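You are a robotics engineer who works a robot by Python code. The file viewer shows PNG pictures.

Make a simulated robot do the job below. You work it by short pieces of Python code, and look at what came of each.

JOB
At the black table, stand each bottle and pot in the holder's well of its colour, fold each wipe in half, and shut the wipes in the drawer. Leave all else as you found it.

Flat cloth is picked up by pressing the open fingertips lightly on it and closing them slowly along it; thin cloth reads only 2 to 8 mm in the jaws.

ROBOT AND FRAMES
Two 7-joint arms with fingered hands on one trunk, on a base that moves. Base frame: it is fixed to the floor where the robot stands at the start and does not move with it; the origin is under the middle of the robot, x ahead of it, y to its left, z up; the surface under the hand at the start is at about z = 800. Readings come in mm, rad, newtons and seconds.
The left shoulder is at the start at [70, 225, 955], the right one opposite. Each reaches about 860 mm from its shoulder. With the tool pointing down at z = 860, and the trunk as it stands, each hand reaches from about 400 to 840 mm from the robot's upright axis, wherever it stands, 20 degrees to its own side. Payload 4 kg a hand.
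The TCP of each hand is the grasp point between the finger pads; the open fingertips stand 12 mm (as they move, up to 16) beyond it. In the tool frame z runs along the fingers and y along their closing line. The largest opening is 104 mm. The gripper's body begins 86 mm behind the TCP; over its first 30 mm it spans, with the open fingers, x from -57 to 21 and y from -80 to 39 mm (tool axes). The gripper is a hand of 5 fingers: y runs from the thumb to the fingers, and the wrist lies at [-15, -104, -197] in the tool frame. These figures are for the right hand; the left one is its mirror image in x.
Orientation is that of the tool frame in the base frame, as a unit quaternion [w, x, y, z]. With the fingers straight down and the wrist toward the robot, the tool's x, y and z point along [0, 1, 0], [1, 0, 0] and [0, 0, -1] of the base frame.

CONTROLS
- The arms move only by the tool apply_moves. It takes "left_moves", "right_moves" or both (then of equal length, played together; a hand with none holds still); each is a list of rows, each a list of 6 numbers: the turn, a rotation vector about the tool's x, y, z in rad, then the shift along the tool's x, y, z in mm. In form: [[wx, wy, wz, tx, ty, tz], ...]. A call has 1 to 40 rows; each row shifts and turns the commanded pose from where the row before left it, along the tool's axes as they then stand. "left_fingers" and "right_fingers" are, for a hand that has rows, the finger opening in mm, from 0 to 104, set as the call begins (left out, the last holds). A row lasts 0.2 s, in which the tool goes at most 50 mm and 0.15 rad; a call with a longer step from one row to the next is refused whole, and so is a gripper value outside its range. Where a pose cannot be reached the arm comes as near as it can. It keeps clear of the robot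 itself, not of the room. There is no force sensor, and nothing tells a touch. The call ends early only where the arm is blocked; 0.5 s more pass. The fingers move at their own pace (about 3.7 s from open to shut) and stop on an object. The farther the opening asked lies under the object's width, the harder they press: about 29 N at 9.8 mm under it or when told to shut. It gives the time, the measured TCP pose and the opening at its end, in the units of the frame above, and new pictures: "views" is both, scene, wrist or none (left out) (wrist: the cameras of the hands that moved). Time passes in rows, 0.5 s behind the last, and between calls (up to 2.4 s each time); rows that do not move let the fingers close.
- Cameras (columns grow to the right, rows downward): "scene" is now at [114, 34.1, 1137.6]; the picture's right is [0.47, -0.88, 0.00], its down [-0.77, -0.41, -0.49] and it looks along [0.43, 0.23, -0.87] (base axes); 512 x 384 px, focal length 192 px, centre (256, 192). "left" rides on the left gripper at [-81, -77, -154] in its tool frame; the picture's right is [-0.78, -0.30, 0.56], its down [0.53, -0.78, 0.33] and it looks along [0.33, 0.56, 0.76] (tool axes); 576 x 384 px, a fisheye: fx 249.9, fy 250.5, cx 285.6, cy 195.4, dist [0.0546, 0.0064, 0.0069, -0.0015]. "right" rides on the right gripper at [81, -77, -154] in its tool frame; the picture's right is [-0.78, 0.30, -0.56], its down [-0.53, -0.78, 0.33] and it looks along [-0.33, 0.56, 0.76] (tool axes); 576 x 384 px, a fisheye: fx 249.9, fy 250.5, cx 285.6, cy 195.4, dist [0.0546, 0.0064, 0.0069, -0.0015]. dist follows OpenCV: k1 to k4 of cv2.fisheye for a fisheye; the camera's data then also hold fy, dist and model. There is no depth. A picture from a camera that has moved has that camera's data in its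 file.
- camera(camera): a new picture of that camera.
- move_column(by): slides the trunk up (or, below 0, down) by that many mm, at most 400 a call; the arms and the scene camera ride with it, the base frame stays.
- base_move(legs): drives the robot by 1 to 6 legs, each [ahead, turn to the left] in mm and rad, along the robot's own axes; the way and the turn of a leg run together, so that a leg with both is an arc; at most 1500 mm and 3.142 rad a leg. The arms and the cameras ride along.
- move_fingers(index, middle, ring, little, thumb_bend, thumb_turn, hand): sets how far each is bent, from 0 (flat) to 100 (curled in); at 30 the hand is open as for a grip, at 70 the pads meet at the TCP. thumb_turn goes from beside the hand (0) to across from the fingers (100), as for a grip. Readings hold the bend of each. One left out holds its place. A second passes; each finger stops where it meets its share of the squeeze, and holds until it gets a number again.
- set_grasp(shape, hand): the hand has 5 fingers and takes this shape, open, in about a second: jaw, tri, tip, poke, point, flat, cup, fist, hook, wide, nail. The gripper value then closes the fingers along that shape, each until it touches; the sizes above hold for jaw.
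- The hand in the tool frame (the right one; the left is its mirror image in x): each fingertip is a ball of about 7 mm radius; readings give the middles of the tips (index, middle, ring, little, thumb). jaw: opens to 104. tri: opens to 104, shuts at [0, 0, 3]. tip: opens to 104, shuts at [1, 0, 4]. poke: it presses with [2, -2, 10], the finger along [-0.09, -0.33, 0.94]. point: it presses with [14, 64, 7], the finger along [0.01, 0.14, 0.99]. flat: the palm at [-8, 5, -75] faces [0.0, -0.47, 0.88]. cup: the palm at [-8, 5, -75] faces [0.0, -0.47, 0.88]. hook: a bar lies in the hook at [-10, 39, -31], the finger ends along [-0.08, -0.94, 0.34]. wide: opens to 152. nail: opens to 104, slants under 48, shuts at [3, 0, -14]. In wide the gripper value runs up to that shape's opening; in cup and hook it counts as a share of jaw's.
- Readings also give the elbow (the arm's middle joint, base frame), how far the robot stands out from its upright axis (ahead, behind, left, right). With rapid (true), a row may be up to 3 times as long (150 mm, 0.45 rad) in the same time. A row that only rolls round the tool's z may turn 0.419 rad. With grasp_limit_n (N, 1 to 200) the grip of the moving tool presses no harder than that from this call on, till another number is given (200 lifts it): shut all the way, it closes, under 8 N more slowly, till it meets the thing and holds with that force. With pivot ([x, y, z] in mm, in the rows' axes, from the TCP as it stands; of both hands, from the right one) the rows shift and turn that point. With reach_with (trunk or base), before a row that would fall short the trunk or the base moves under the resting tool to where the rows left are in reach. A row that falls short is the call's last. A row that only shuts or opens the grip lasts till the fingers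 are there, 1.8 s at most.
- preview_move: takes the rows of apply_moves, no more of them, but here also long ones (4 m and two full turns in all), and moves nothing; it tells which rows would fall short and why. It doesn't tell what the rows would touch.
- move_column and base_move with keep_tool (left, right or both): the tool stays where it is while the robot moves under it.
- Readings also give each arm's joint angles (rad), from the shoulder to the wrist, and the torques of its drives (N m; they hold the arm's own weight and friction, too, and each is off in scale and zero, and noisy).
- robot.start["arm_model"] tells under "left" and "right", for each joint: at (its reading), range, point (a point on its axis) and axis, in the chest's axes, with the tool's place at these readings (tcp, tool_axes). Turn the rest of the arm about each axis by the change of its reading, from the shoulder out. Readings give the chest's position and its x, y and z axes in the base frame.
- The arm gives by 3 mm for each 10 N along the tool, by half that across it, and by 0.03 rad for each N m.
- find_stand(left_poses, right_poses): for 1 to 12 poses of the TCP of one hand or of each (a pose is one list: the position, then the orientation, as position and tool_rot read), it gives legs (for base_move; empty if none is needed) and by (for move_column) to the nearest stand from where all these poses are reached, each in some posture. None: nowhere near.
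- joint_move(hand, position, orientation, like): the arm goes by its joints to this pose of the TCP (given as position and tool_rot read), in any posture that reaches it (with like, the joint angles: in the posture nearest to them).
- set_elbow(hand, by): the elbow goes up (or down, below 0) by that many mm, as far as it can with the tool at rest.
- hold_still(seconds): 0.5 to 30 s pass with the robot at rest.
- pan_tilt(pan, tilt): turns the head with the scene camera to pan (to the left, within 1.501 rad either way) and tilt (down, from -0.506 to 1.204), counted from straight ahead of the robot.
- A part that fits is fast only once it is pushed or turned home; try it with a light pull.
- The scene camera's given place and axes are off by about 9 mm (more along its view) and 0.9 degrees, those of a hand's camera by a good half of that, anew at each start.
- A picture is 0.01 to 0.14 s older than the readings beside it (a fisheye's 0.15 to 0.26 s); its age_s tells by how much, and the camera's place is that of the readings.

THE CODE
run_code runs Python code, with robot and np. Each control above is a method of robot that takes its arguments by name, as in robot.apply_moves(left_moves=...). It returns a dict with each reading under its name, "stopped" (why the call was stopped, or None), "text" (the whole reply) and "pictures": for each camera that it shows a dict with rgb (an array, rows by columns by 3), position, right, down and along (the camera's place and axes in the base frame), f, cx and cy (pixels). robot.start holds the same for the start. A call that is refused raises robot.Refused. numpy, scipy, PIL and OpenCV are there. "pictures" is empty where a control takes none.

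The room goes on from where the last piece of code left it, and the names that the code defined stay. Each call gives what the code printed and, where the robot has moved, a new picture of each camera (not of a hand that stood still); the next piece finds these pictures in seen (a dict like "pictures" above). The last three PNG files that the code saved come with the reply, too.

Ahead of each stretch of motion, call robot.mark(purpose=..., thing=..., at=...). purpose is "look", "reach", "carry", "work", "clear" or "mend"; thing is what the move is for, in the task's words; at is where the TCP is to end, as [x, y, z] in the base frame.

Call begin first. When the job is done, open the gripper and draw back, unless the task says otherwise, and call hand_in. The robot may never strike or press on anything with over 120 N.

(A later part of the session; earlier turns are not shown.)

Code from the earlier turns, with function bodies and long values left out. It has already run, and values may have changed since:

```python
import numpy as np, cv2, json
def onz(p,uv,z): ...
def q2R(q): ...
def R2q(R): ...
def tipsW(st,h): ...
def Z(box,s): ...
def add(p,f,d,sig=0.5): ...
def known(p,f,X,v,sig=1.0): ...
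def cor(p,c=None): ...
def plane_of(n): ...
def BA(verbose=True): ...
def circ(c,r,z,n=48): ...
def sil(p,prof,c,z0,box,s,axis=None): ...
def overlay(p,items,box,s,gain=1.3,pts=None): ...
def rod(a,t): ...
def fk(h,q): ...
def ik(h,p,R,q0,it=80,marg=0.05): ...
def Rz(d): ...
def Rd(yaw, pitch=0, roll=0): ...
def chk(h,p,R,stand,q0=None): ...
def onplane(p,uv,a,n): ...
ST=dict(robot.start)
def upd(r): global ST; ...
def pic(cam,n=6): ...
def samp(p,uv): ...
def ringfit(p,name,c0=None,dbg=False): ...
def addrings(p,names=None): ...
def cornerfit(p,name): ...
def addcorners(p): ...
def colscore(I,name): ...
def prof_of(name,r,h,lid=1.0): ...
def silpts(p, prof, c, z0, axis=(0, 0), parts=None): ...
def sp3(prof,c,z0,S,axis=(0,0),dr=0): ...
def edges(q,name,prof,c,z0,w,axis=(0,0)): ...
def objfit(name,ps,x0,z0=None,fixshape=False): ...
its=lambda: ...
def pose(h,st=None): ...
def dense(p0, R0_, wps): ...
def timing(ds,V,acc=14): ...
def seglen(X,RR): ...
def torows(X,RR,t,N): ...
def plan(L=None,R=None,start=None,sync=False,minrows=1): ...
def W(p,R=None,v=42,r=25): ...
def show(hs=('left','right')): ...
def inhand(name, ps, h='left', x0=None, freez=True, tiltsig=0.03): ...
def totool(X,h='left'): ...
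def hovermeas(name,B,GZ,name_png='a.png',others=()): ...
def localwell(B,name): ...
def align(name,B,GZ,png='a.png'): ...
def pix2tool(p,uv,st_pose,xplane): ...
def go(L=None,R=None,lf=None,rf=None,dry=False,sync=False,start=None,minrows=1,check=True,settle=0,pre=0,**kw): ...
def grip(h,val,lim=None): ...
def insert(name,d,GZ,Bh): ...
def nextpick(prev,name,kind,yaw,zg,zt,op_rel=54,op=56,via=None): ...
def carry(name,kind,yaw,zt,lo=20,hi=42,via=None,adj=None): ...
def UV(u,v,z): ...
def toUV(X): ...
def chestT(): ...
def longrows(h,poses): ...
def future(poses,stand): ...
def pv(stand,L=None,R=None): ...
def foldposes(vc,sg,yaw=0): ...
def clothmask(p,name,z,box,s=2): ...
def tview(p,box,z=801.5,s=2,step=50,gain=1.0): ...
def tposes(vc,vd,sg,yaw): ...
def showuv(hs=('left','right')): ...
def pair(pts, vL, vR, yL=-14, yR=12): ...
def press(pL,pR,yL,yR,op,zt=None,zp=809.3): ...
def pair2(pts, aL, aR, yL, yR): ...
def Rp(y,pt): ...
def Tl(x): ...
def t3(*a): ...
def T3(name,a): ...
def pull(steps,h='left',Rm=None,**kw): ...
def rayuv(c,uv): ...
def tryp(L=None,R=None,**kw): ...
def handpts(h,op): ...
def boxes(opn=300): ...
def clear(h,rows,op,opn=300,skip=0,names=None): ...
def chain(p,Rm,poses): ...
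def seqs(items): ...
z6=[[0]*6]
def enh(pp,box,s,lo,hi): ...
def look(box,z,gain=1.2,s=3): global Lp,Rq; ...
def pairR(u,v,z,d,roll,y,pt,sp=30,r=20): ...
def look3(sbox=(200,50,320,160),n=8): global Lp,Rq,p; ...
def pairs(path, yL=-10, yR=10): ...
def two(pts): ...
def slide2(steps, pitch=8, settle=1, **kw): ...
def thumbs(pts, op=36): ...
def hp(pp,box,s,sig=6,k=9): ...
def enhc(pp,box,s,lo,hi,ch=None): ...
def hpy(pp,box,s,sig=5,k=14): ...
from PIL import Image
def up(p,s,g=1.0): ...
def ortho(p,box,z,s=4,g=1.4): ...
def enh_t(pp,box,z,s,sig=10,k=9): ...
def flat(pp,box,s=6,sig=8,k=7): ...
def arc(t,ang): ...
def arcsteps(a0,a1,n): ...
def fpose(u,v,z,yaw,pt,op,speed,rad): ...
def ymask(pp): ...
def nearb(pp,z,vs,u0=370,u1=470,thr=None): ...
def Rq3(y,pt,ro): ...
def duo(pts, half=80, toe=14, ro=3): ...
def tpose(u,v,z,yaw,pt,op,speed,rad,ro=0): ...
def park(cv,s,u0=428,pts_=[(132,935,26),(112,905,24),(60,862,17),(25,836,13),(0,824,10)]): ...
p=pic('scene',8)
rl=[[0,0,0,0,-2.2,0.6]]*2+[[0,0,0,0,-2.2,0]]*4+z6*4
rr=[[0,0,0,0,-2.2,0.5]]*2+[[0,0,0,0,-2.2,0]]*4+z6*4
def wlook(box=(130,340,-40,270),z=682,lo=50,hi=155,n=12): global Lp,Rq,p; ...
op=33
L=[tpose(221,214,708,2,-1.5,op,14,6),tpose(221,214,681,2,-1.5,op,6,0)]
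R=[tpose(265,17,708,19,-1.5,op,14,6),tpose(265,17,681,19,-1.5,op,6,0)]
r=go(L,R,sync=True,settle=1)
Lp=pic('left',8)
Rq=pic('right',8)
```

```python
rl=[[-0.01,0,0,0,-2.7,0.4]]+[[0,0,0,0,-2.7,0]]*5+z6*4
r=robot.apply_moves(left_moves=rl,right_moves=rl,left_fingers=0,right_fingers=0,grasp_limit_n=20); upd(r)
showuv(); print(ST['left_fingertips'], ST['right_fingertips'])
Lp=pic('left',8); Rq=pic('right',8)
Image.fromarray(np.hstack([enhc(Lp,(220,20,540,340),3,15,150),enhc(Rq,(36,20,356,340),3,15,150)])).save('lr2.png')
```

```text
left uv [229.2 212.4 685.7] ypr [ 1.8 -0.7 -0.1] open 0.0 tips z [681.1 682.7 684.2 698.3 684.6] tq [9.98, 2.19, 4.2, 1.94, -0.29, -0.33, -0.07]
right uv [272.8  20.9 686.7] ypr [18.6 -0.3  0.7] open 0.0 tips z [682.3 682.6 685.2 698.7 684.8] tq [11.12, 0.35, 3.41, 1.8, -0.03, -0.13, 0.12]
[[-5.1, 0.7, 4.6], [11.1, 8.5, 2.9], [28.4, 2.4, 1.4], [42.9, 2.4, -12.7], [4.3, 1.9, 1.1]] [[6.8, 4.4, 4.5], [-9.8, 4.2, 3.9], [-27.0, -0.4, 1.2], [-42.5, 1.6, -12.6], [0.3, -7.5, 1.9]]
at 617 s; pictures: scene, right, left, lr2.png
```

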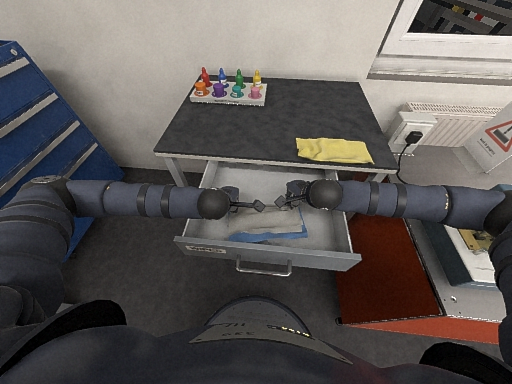

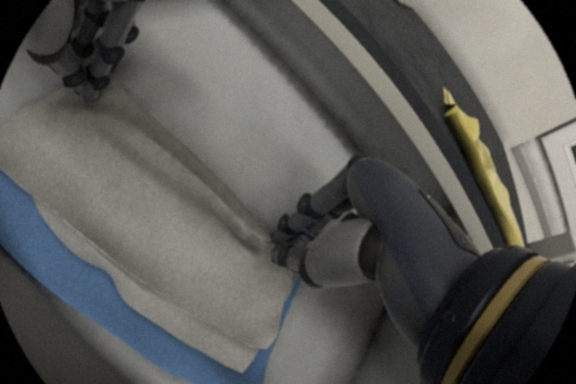

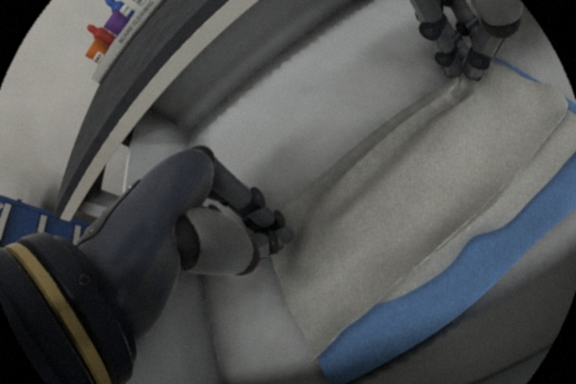

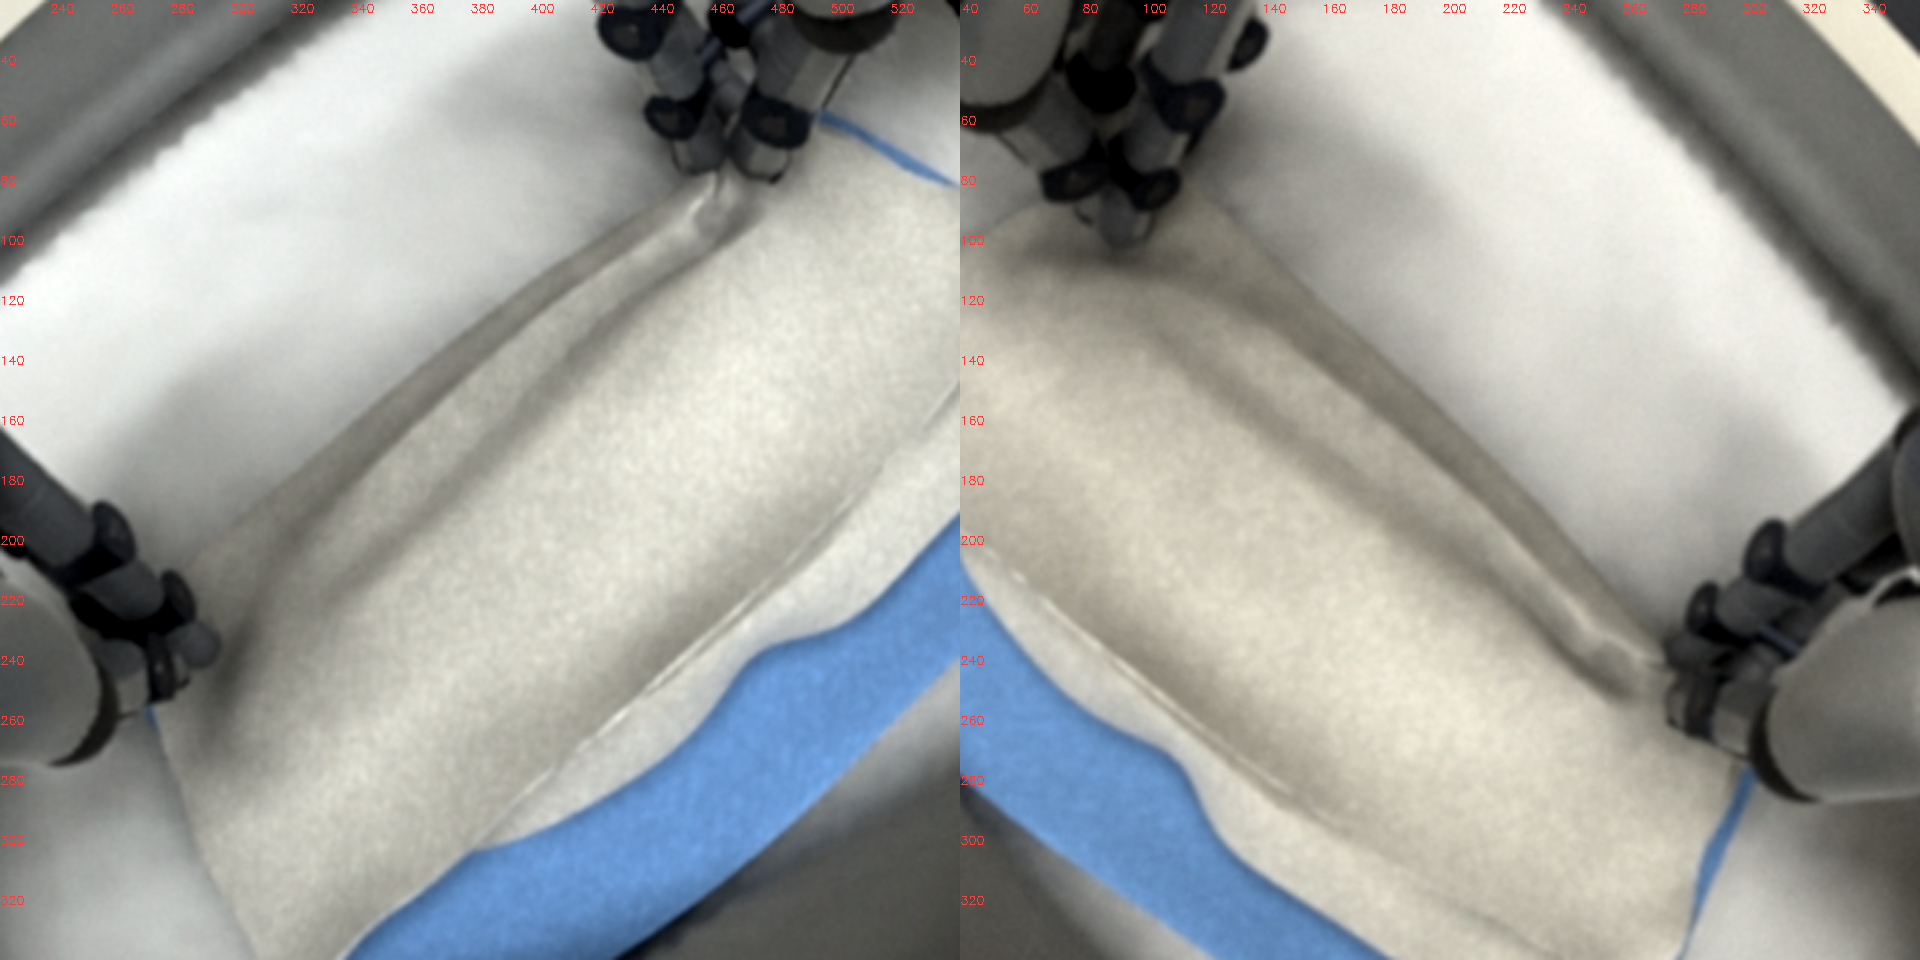

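```python
L=[W(UV(230,213,706),Rp(2,-1),v=9,r=5),W(UV(238,214,735),Rp(0,0),v=8,r=0)]
R=[W(UV(272,22,706),Rp(19,-1),v=9,r=5),W(UV(266,27,735),Rp(17,0),v=8,r=0)]
r=go(L,R,sync=True,settle=0,lf=32)
showuv(); print(ST['right_fingertips'])
wlook()
```

```text
left [207.8 244.7 732.6] yaw/pitch/roll [ 7.7 -0.6  0.1] open 29.2 elbow [11.0, 541.0, 950.0] q [1.14, 0.77, -1.55, 2.22, 0.52, -1.48, 1.5]
right [260.5  61.5 732.3] yaw/pitch/roll [24.7 -0.2 -0.1] open 0.0 elbow [153.0, -300.0, 984.0] q [1.32, 0.67, -1.71, 2.07, -2.51, 1.19, -1.83]
t 619.1 base [-229.5, 71.3, 0.132] chest z 1053.3
left uv [238.  215.5 732.6] ypr [ 0.2 -0.6  0.1] open 29.2 tips z [729.1 728.4 733.3 744.2 730.1] tq [13.18, 1.93, 6.71, 2.59, -0.84, 0.07, 0.03]
right uv [266.3  27.  732.3] ypr [17.2 -0.2 -0.1] open 0.0 tips z [727.5 728.4 731.2 745.  730.4] tq [14.71, 0.07, 5.81, 2.28, -0.61, -0.19, 0.17]
[[6.6, 4.1, 4.8], [-9.8, 4.2, 3.9], [-27.0, -0.4, 1.2], [-42.5, 1.6, -12.6], [0.3, -7.5, 1.9]]
at 619 s; pictures: scene, right, left, t2.png, lr2.png
```

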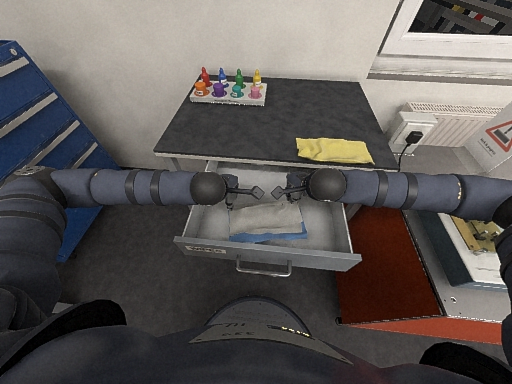

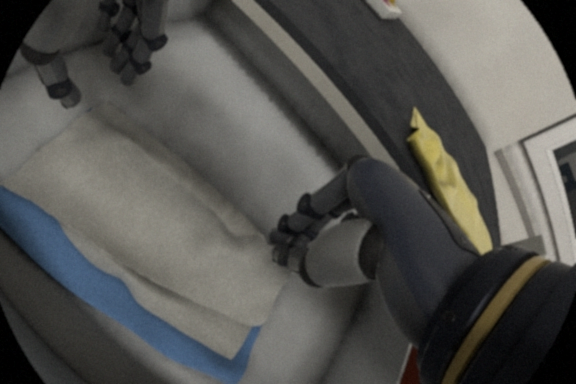

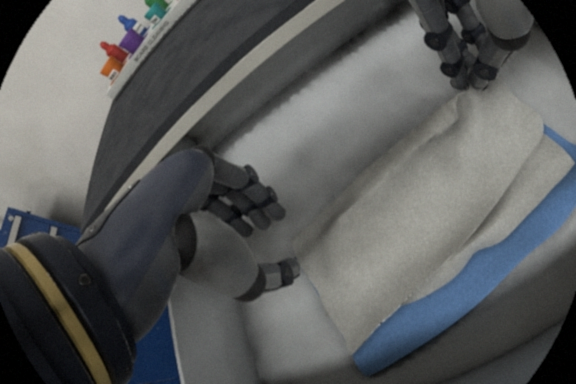

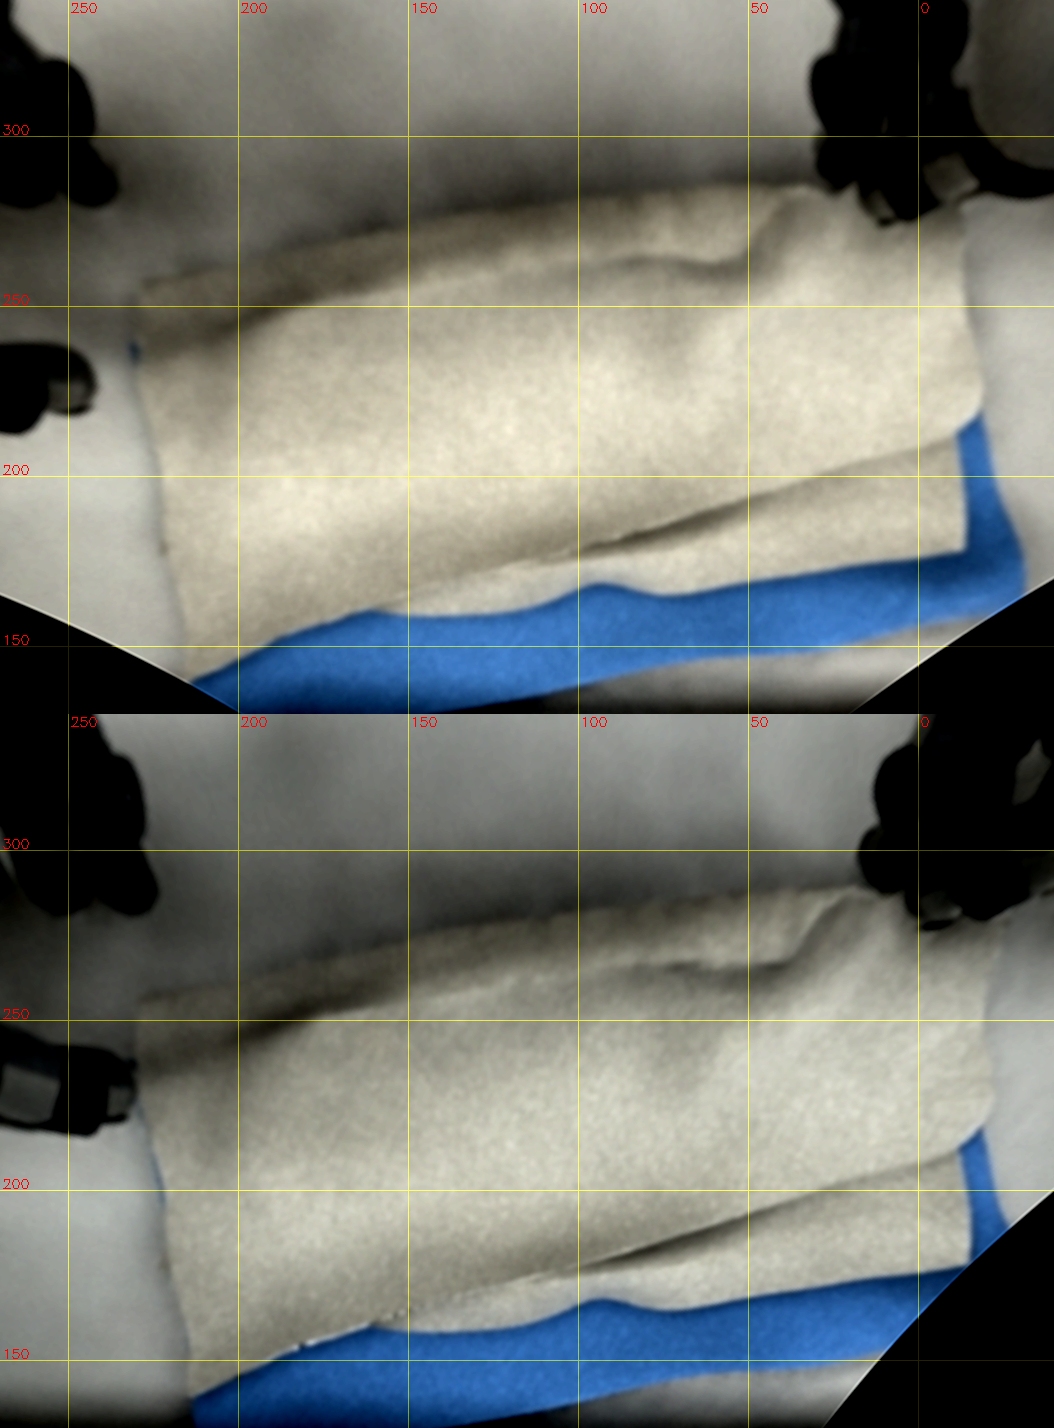

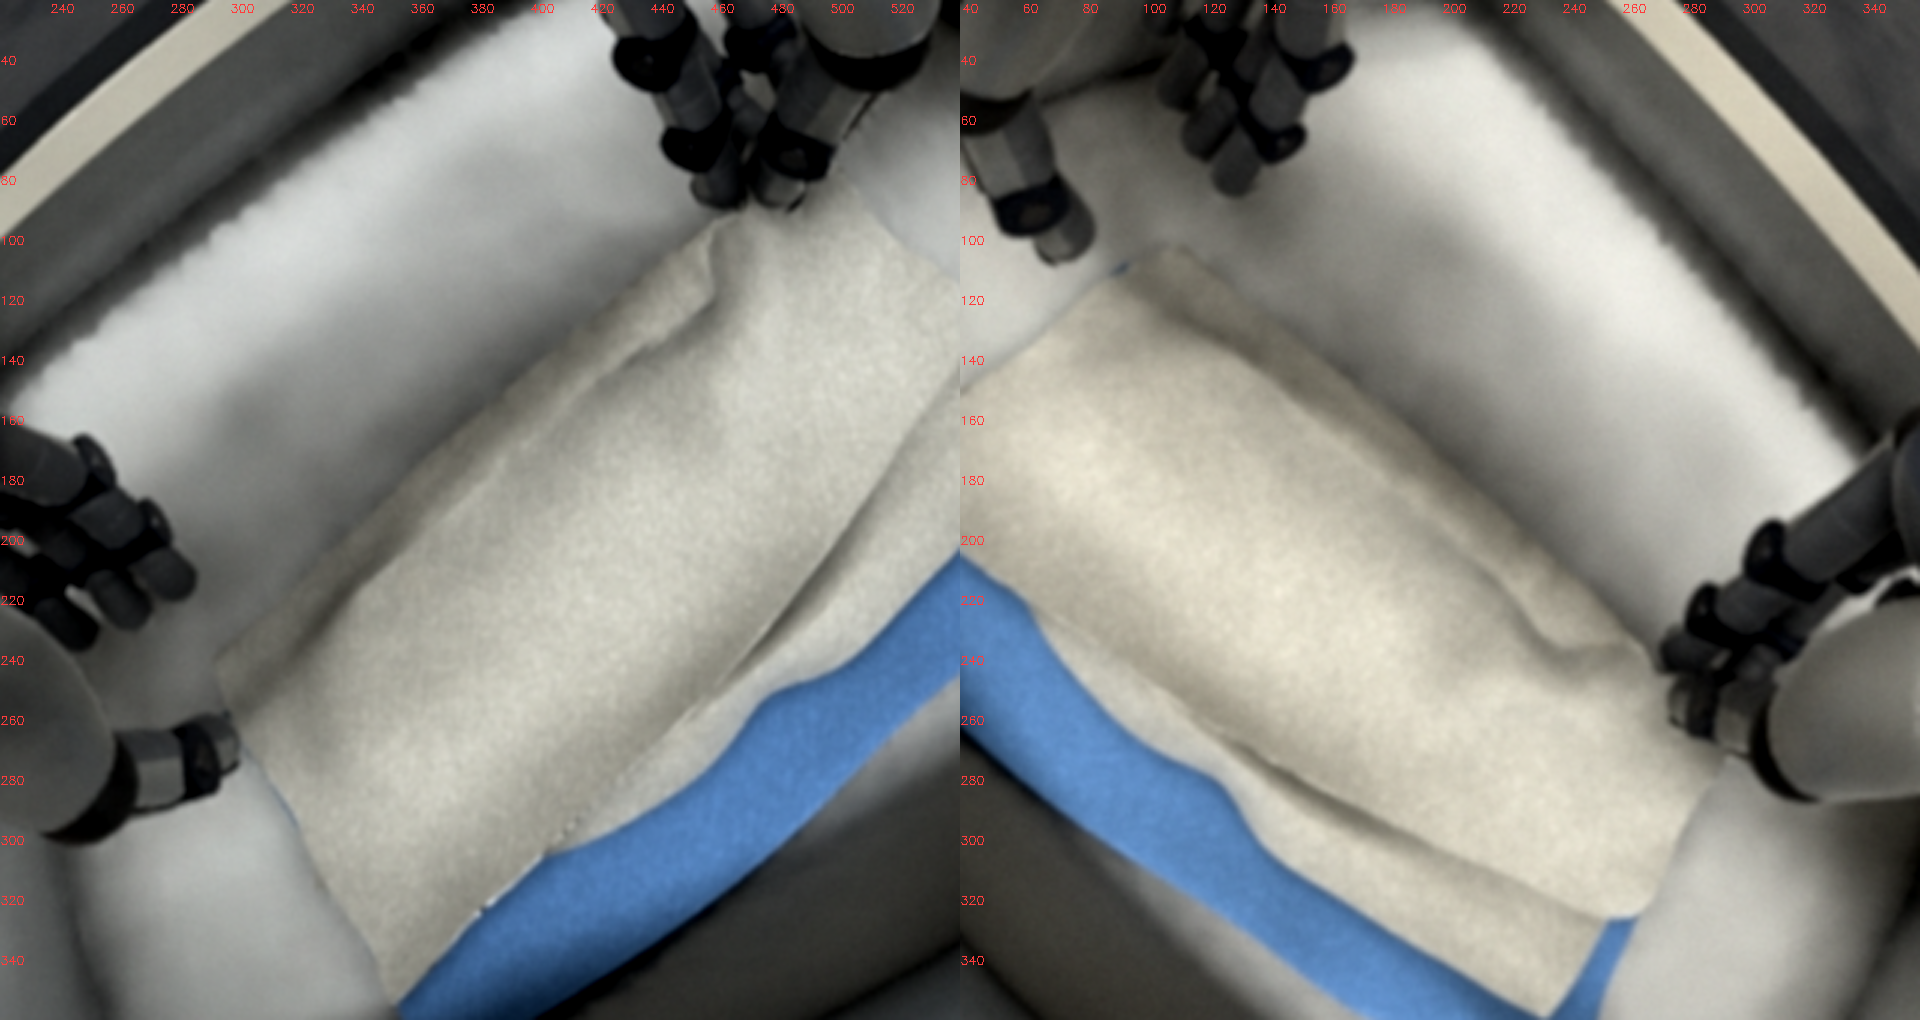

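```python
R=[W(UV(256,36,780),Rp(15,2),v=16,r=20),W(UV(240,60,814),Rp(8,2),v=14,r=0)]
print(tryp(None,R,sync=True))
r=go(None,R,sync=True,settle=1)
showuv(); print(ST['right_fingertips'])
wlook(z=685)
Image.fromarray(enhc(p,(210,150,320,245),10,60,200)).save('c.png')
```

```text
(7, 'every row is in reach')
right [229.9  90.4 813.2] yaw/pitch/roll [15.7  1.9 -0.6] open 0.0 elbow [177.0, -258.0, 1013.0] q [1.44, 0.53, -1.6, 2.2, -2.4, 1.54, -1.61]
t 620.9 base [-229.5, 71.3, 0.132] chest z 1053.3
left uv [238.1 215.7 732.2] ypr [ 0.2 -0.6  0.1] open 29.2 tips z [728.7 728.  732.9 743.8 729.7] tq [12.89, 1.13, 6.7, 2.56, -0.83, 0.07, 0.04]
right uv [239.7  59.6 813.2] ypr [ 8.2  1.9 -0.6] open 0.0 tips z [808.5 809.5 812.3 826.3 811.1] tq [14.95, 0.32, 5.37, 0.97, -0.67, 0.0, 0.17]
[[6.6, 4.1, 4.8], [-9.8, 4.2, 3.9], [-27.0, -0.4, 1.2], [-42.5, 1.6, -12.6], [0.3, -7.5, 1.9]]
at 621 s; pictures: scene, right, t2.png, lr2.png, c.png
```

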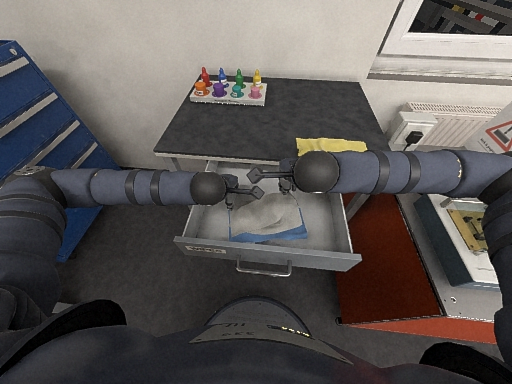

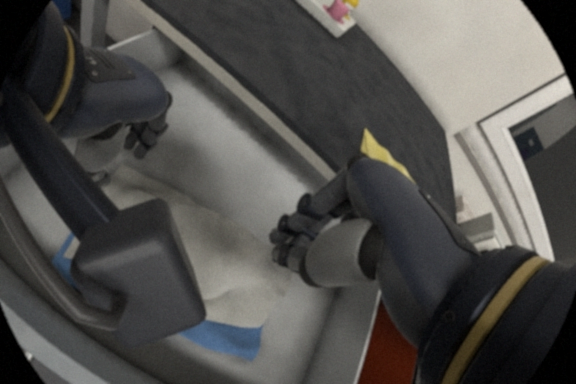

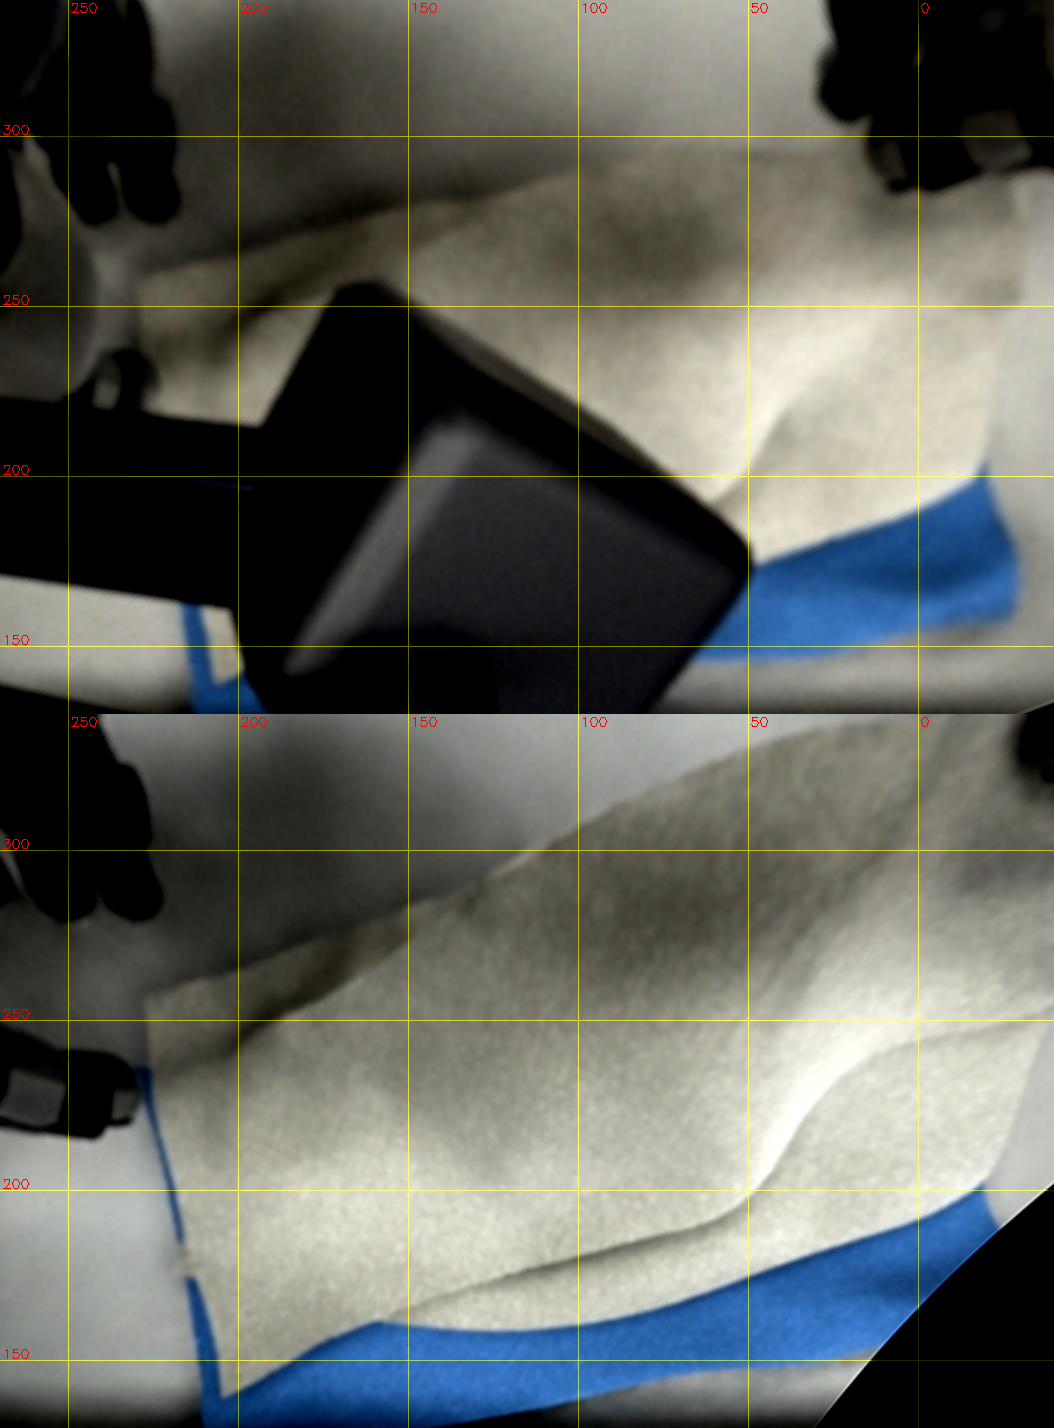

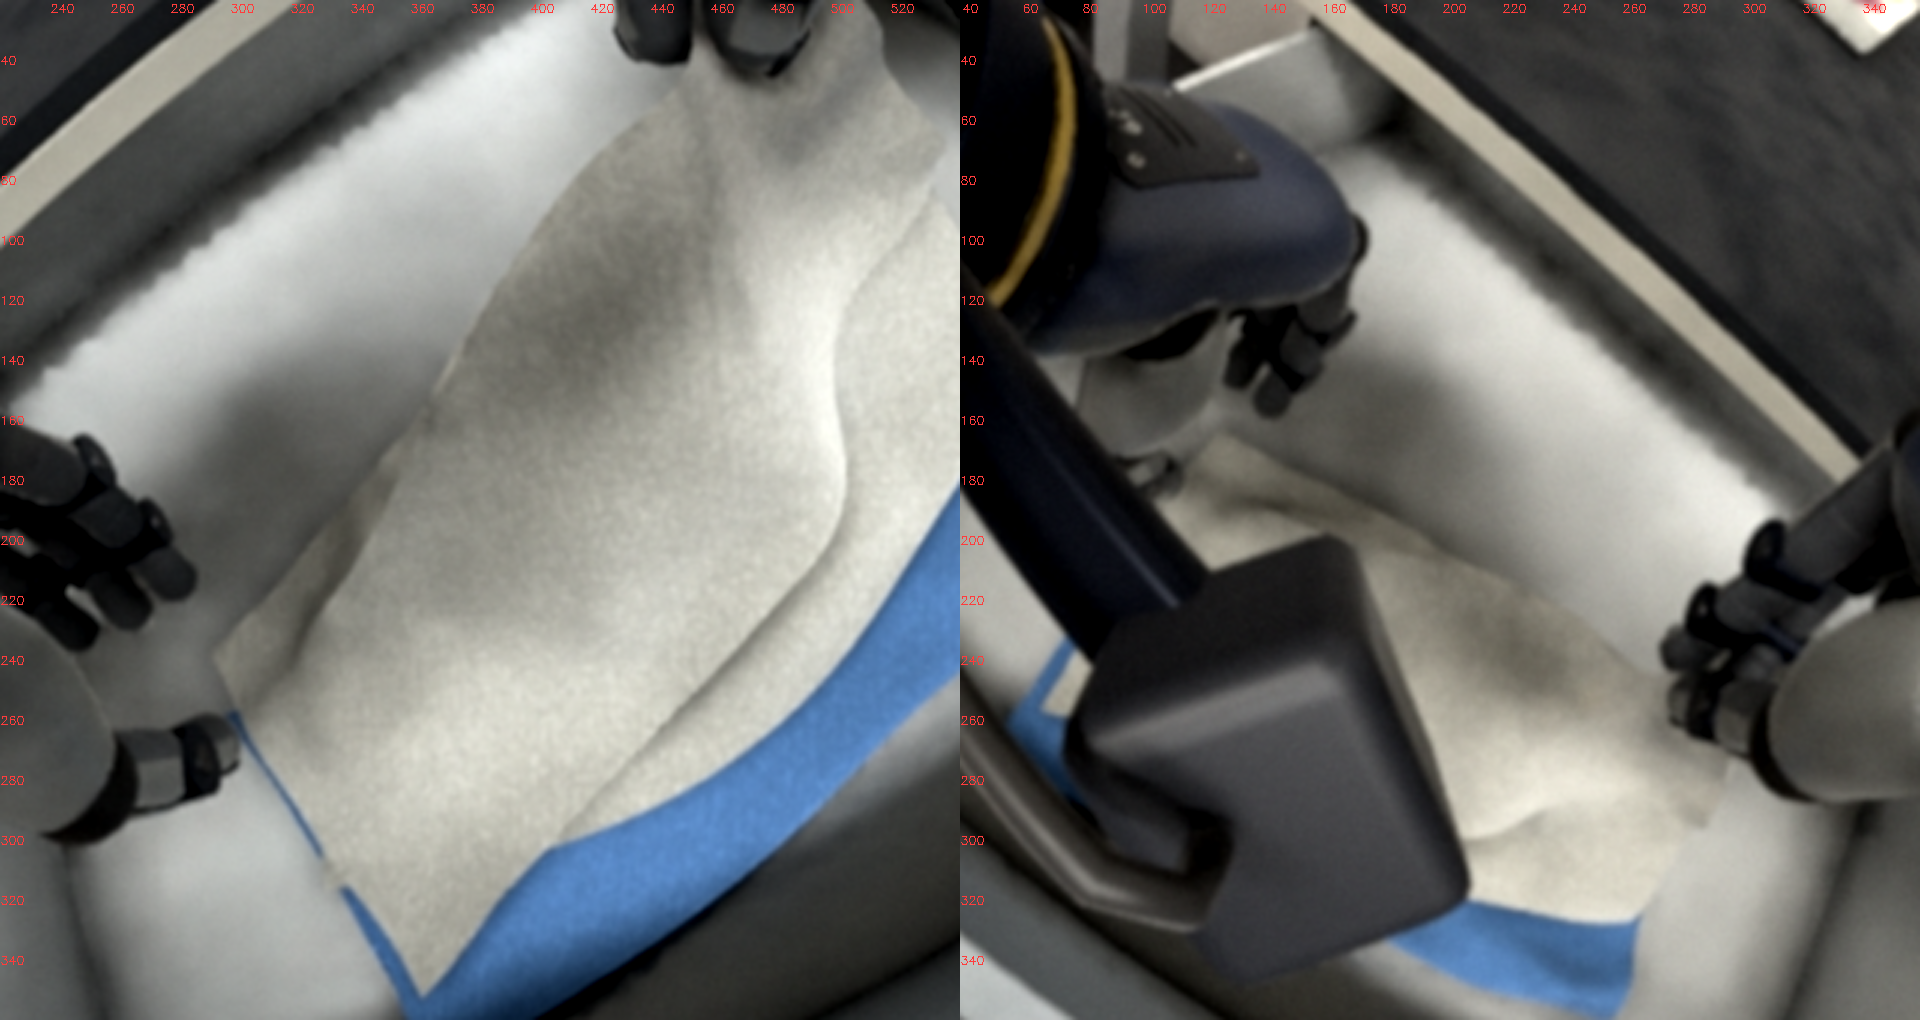

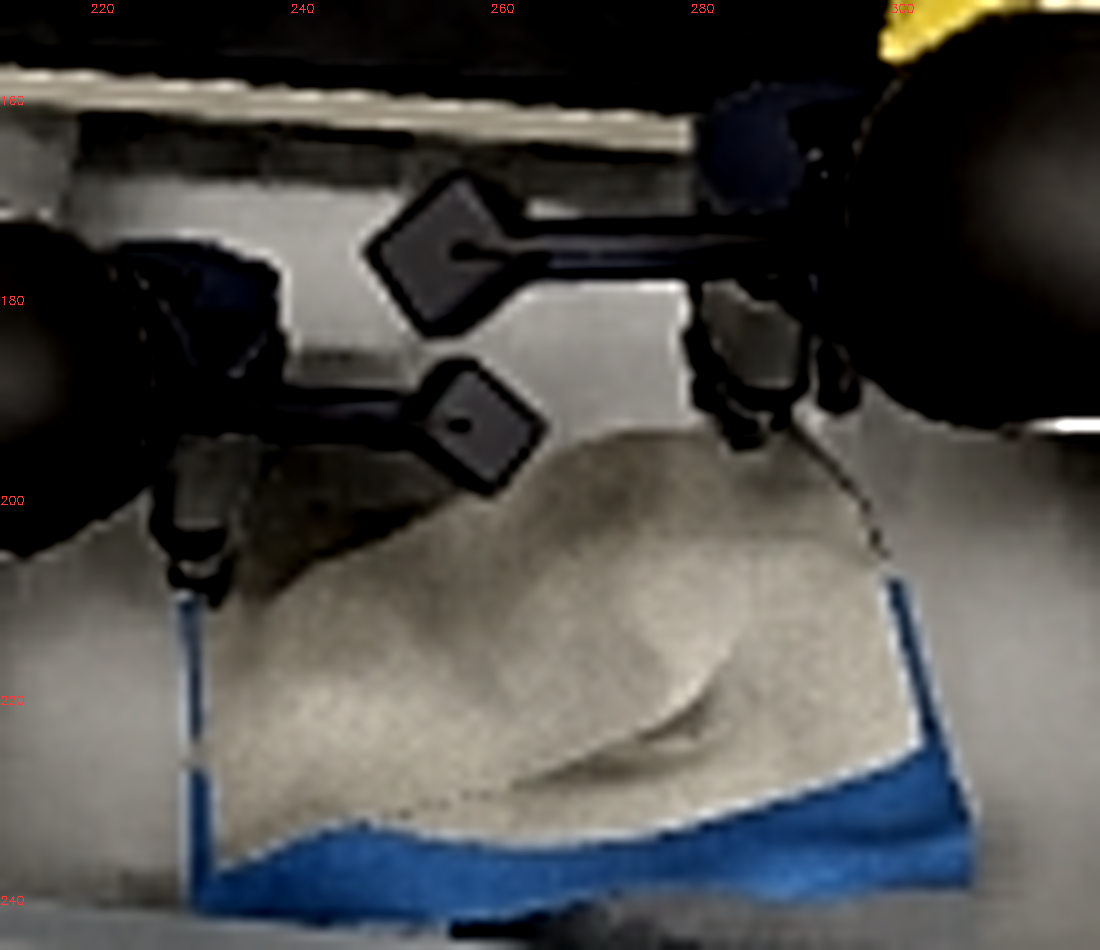

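```python
cl,cr,cs=cor(Lp),cor(Rq),cor(p)
Image.fromarray(np.hstack([enhc(Lp,(280,130,400,270),6,50,150),enhc(Rq,(95,140,215,280),6,50,150)])).save('a.png')
def sil(c,pts,z,vs):
    X=np.array([toUV(onz(c,np.array(q,float),z)) for q in pts]); o=np.argsort(X[:,1])
    return np.interp(vs,X[o,1],X[o,0],left=np.nan,right=np.nan).round()
vs3=[205,195,185,175,165,150]
for z in (685,695,705,715,725):
    print(z,'L',sil(cl,[(314,246),(320,233),(328,216),(337,203),(346,187),(353,172),(365,150)],z,vs3),'S',sil(cs,[(234.5,211),(237,208.5),(240,206),(247,203.5),(255,199.5)],z,vs3))
print([toUV(q['position']).round() for q in (cl,cr,cs)])
```

```text
685 L [240. 248. 255. 260. 266. 276.] S [236. 249. 256. 261. 268. 279.]
695 L [ nan 241. 248. 254. 260. 270.] S [228. 241. 249. 254. 261. 272.]
705 L [ nan 234. 242. 248. 254. 263.] S [219. 233. 241. 247. 253. 265.]
715 L [ nan 227. 235. 242. 247. 257.] S [ nan 225. 234. 240. 246. 257.]
725 L [ nan  nan 228. 236. 241. 251.] S [ nan 217. 227. 233. 239. 250.]
[array([162., 130., 885.]), array([148., 132., 968.]), array([ -95.,  108., 1245.])]
at 621 s; pictures: a.png
```

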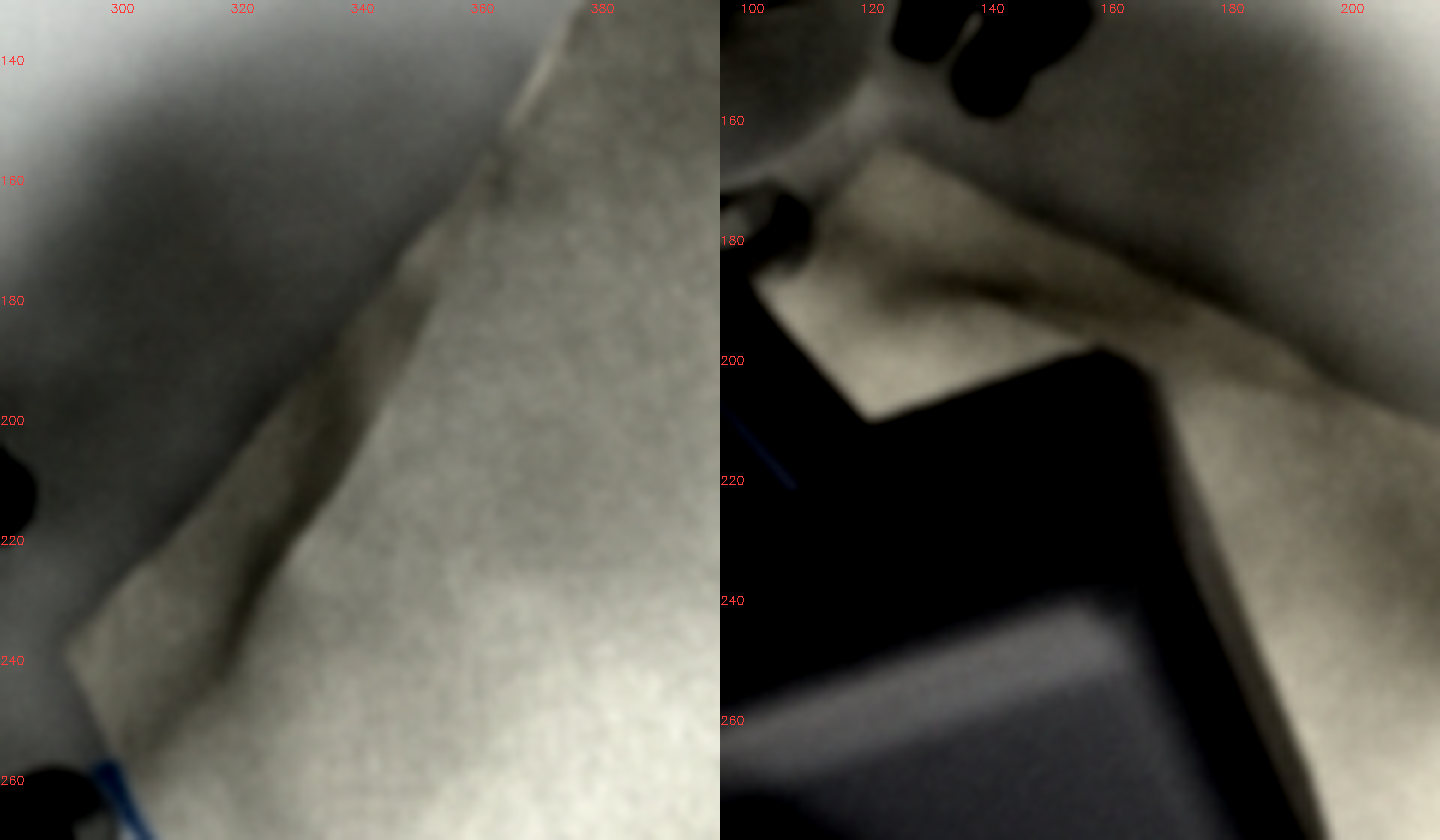

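```python
L=[W(UV(236,197,718),Rp(2,0),v=14,r=6),W(UV(236,196,693),Rp(2,0),v=8,r=0)]
robot.mark(purpose="mend",thing="white wipe",at=list(map(float,L[-1]['p'])))
print(tryp(L,None,sync=True))
r=go(L,None,sync=True,settle=1)
showuv()
for h in ['left']: print(h,[np.round(toUV(t),1).tolist() for t in tipsW(ST,h)[[0,1,4]]])
Lp=pic('left',8); Rq=pic('right',8)
Image.fromarray(np.hstack([enhc(Lp,(220,100,440,320),4,15,150),enhc(Rq,(60,100,280,320),4,15,150)])).save('lr2.png')
```

```text
(6, 'every row is in reach')
left [208.7 225.6 693.1] yaw/pitch/roll [9.1 0.3 0.2] open 29.3 elbow [20.0, 521.0, 925.0] q [1.08, 0.68, -1.61, 2.14, 0.4, -1.48, 1.58]
t 622.4 base [-229.5, 71.3, 0.132] chest z 1053.7
left uv [236.4 196.4 693.1] ypr [1.6 0.3 0.2] open 29.3 tips z [689.9 689.2 694.2 705.2 690.3] tq [12.4, 0.57, 6.12, 2.76, -0.87, 0.14, 0.02]
right uv [239.9  59.6 812.9] ypr [ 8.2  2.  -0.7] open 0.0 tips z [808.2 809.3 812.  826.  810.7] tq [14.52, 0.2, 5.8, 1.39, -0.75, -0.08, 0.19]
left [[259.6, 191.2, 689.9], [259.0, 207.9, 689.2], [212.4, 195.1, 690.3]]
at 623 s; pictures: scene, left, lr2.png
```

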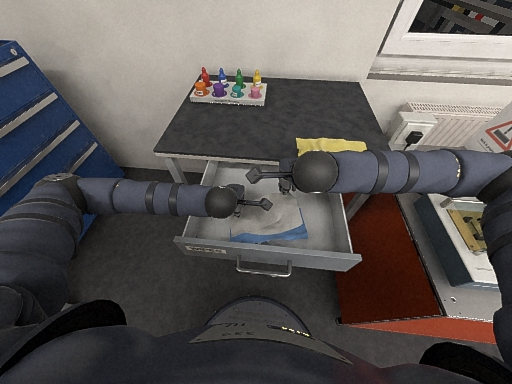

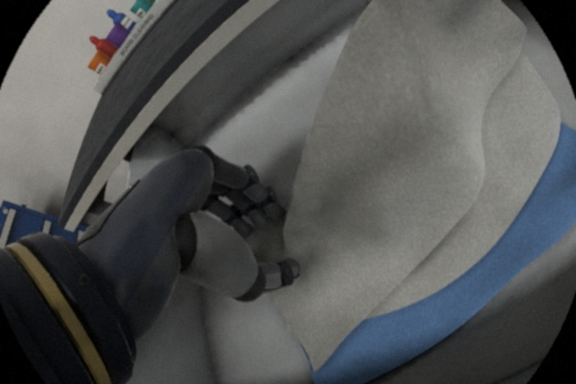

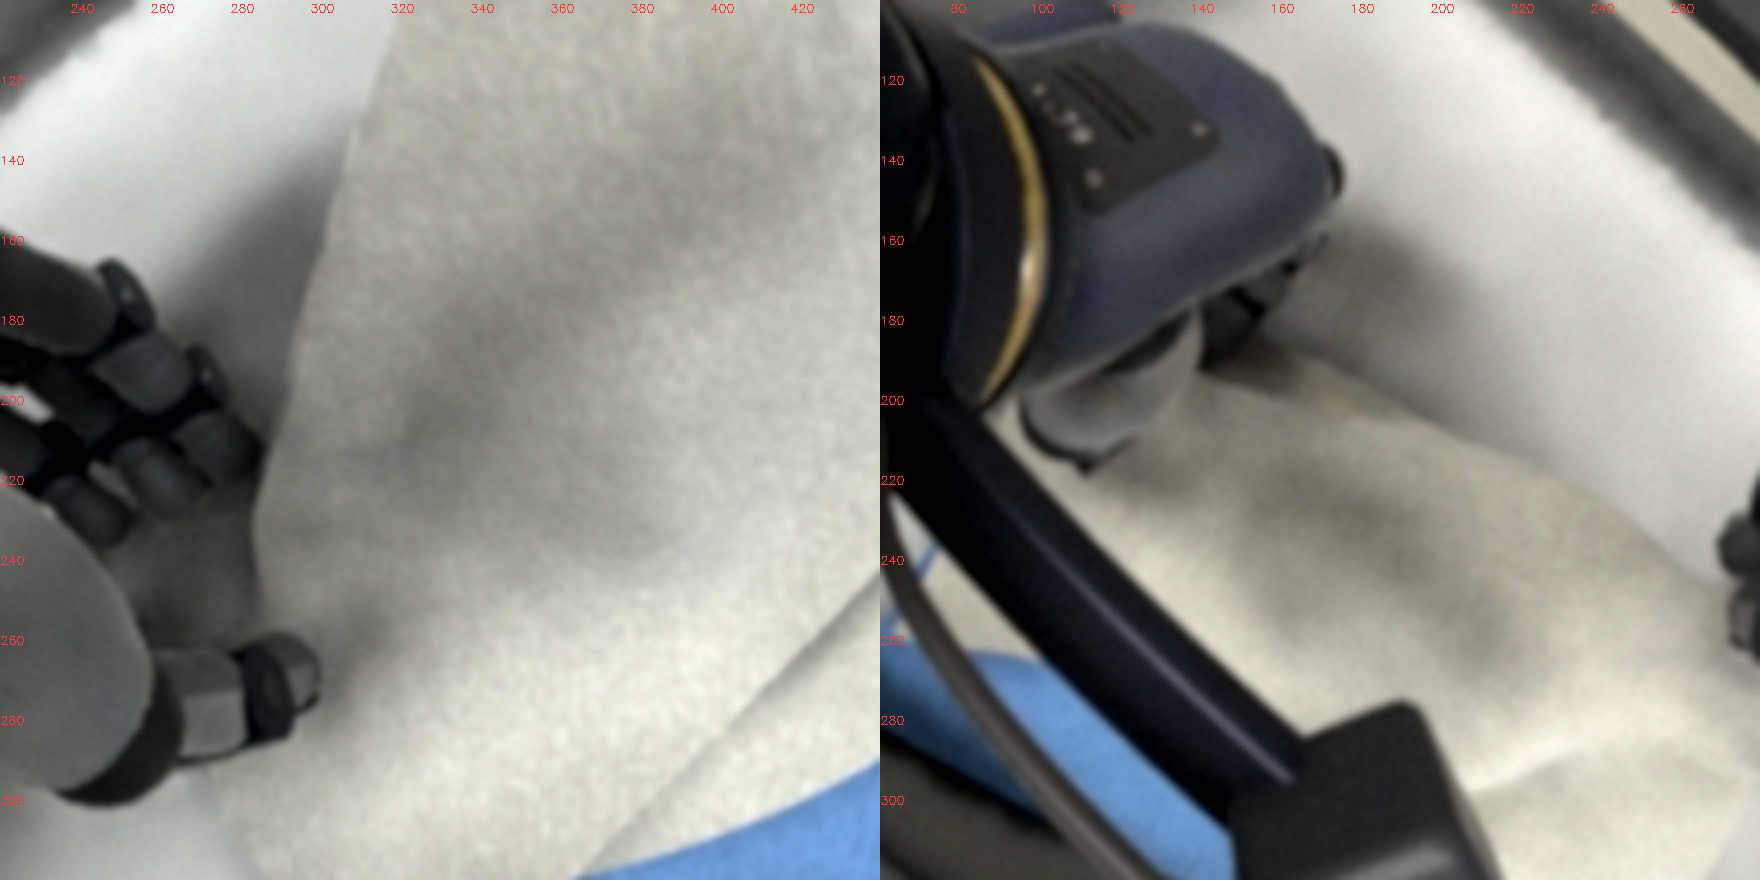

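```python
cl2=cor(Lp)
vs3=[200,195,190,185,180,175,165,150]
for z in (685,692,699,706,713,720,727):
    print(z,'L1',sil(cl,[(314,246),(320,233),(328,219),(337,206),(345,193),(353,175),(365,150)],z,vs3),'L2',sil(cl2,[(284.5,255),(283,240),(283.5,225),(287,210),(295,180),(303,150)],z,vs3))
print(toUV(cl2['position']))
```

```text
685 L1 [244. 247. 250. 253. 256. 258. 264. 275.] L2 [ nan 240. 251. 258. 265. 272. 285.  nan]
692 L1 [239. 243. 246. 249. 252. 254. 260. 270.] L2 [ nan  nan 239. 249. 256. 263. 276. 296.]
699 L1 [234. 238. 241. 245. 248. 250. 255. 266.] L2 [ nan  nan 223. 239. 247. 254. 267. 287.]
706 L1 [ nan 233. 237. 240. 243. 246. 251. 261.] L2 [ nan  nan  nan 225. 238. 245. 259. 278.]
713 L1 [ nan 228. 232. 236. 239. 242. 247. 257.] L2 [ nan  nan  nan  nan 226. 236. 250. 270.]
720 L1 [ nan  nan 227. 231. 234. 238. 243. 252.] L2 [ nan  nan  nan  nan  nan 225. 241. 261.]
727 L1 [ nan  nan 223. 227. 230. 233. 238. 248.] L2 [ nan  nan  nan  nan  nan  nan 232. 252.]
[159.7 109.1 844.6]
at 623 s; pictures: none, as the robot has not moved
```

```python
rows=[[0,0,0,-6.5,1,1.2]]*2+[[0,0,0,0,1,0.3]]*2+z6*5
r=robot.apply_moves(left_moves=rows,left_fingers=0,grasp_limit_n=20); upd(r)
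showuv(); print(ST['left_fingertips'])
Lp=pic('left',8); Rq=pic('right',8)
Image.fromarray(np.hstack([enhc(Lp,(220,100,440,320),4,15,150),enhc(Rq,(60,100,280,320),4,15,150)])).save('lr2.png')
```

```text
left uv [240.3 183.5 690.7] ypr [1.6 0.3 0.1] open 0.0 tips z [685.8 686.  689.4 703.2 686.5] tq [12.25, 0.85, 5.83, 2.35, -0.67, 0.07, -0.01]
right uv [239.8  59.5 812.9] ypr [ 8.2  2.  -0.7] open 0.0 tips z [808.2 809.3 812.  826.  810.7] tq [14.5, 0.0, 5.64, 1.29, -0.79, -0.07, 0.17]
[[-8.4, 3.7, 4.9], [13.3, 0.9, 4.7], [28.5, 0.1, 1.4], [43.3, 0.9, -12.4], [0.9, -4.8, 4.2]]
at 625 s; pictures: scene, left, lr2.png
```

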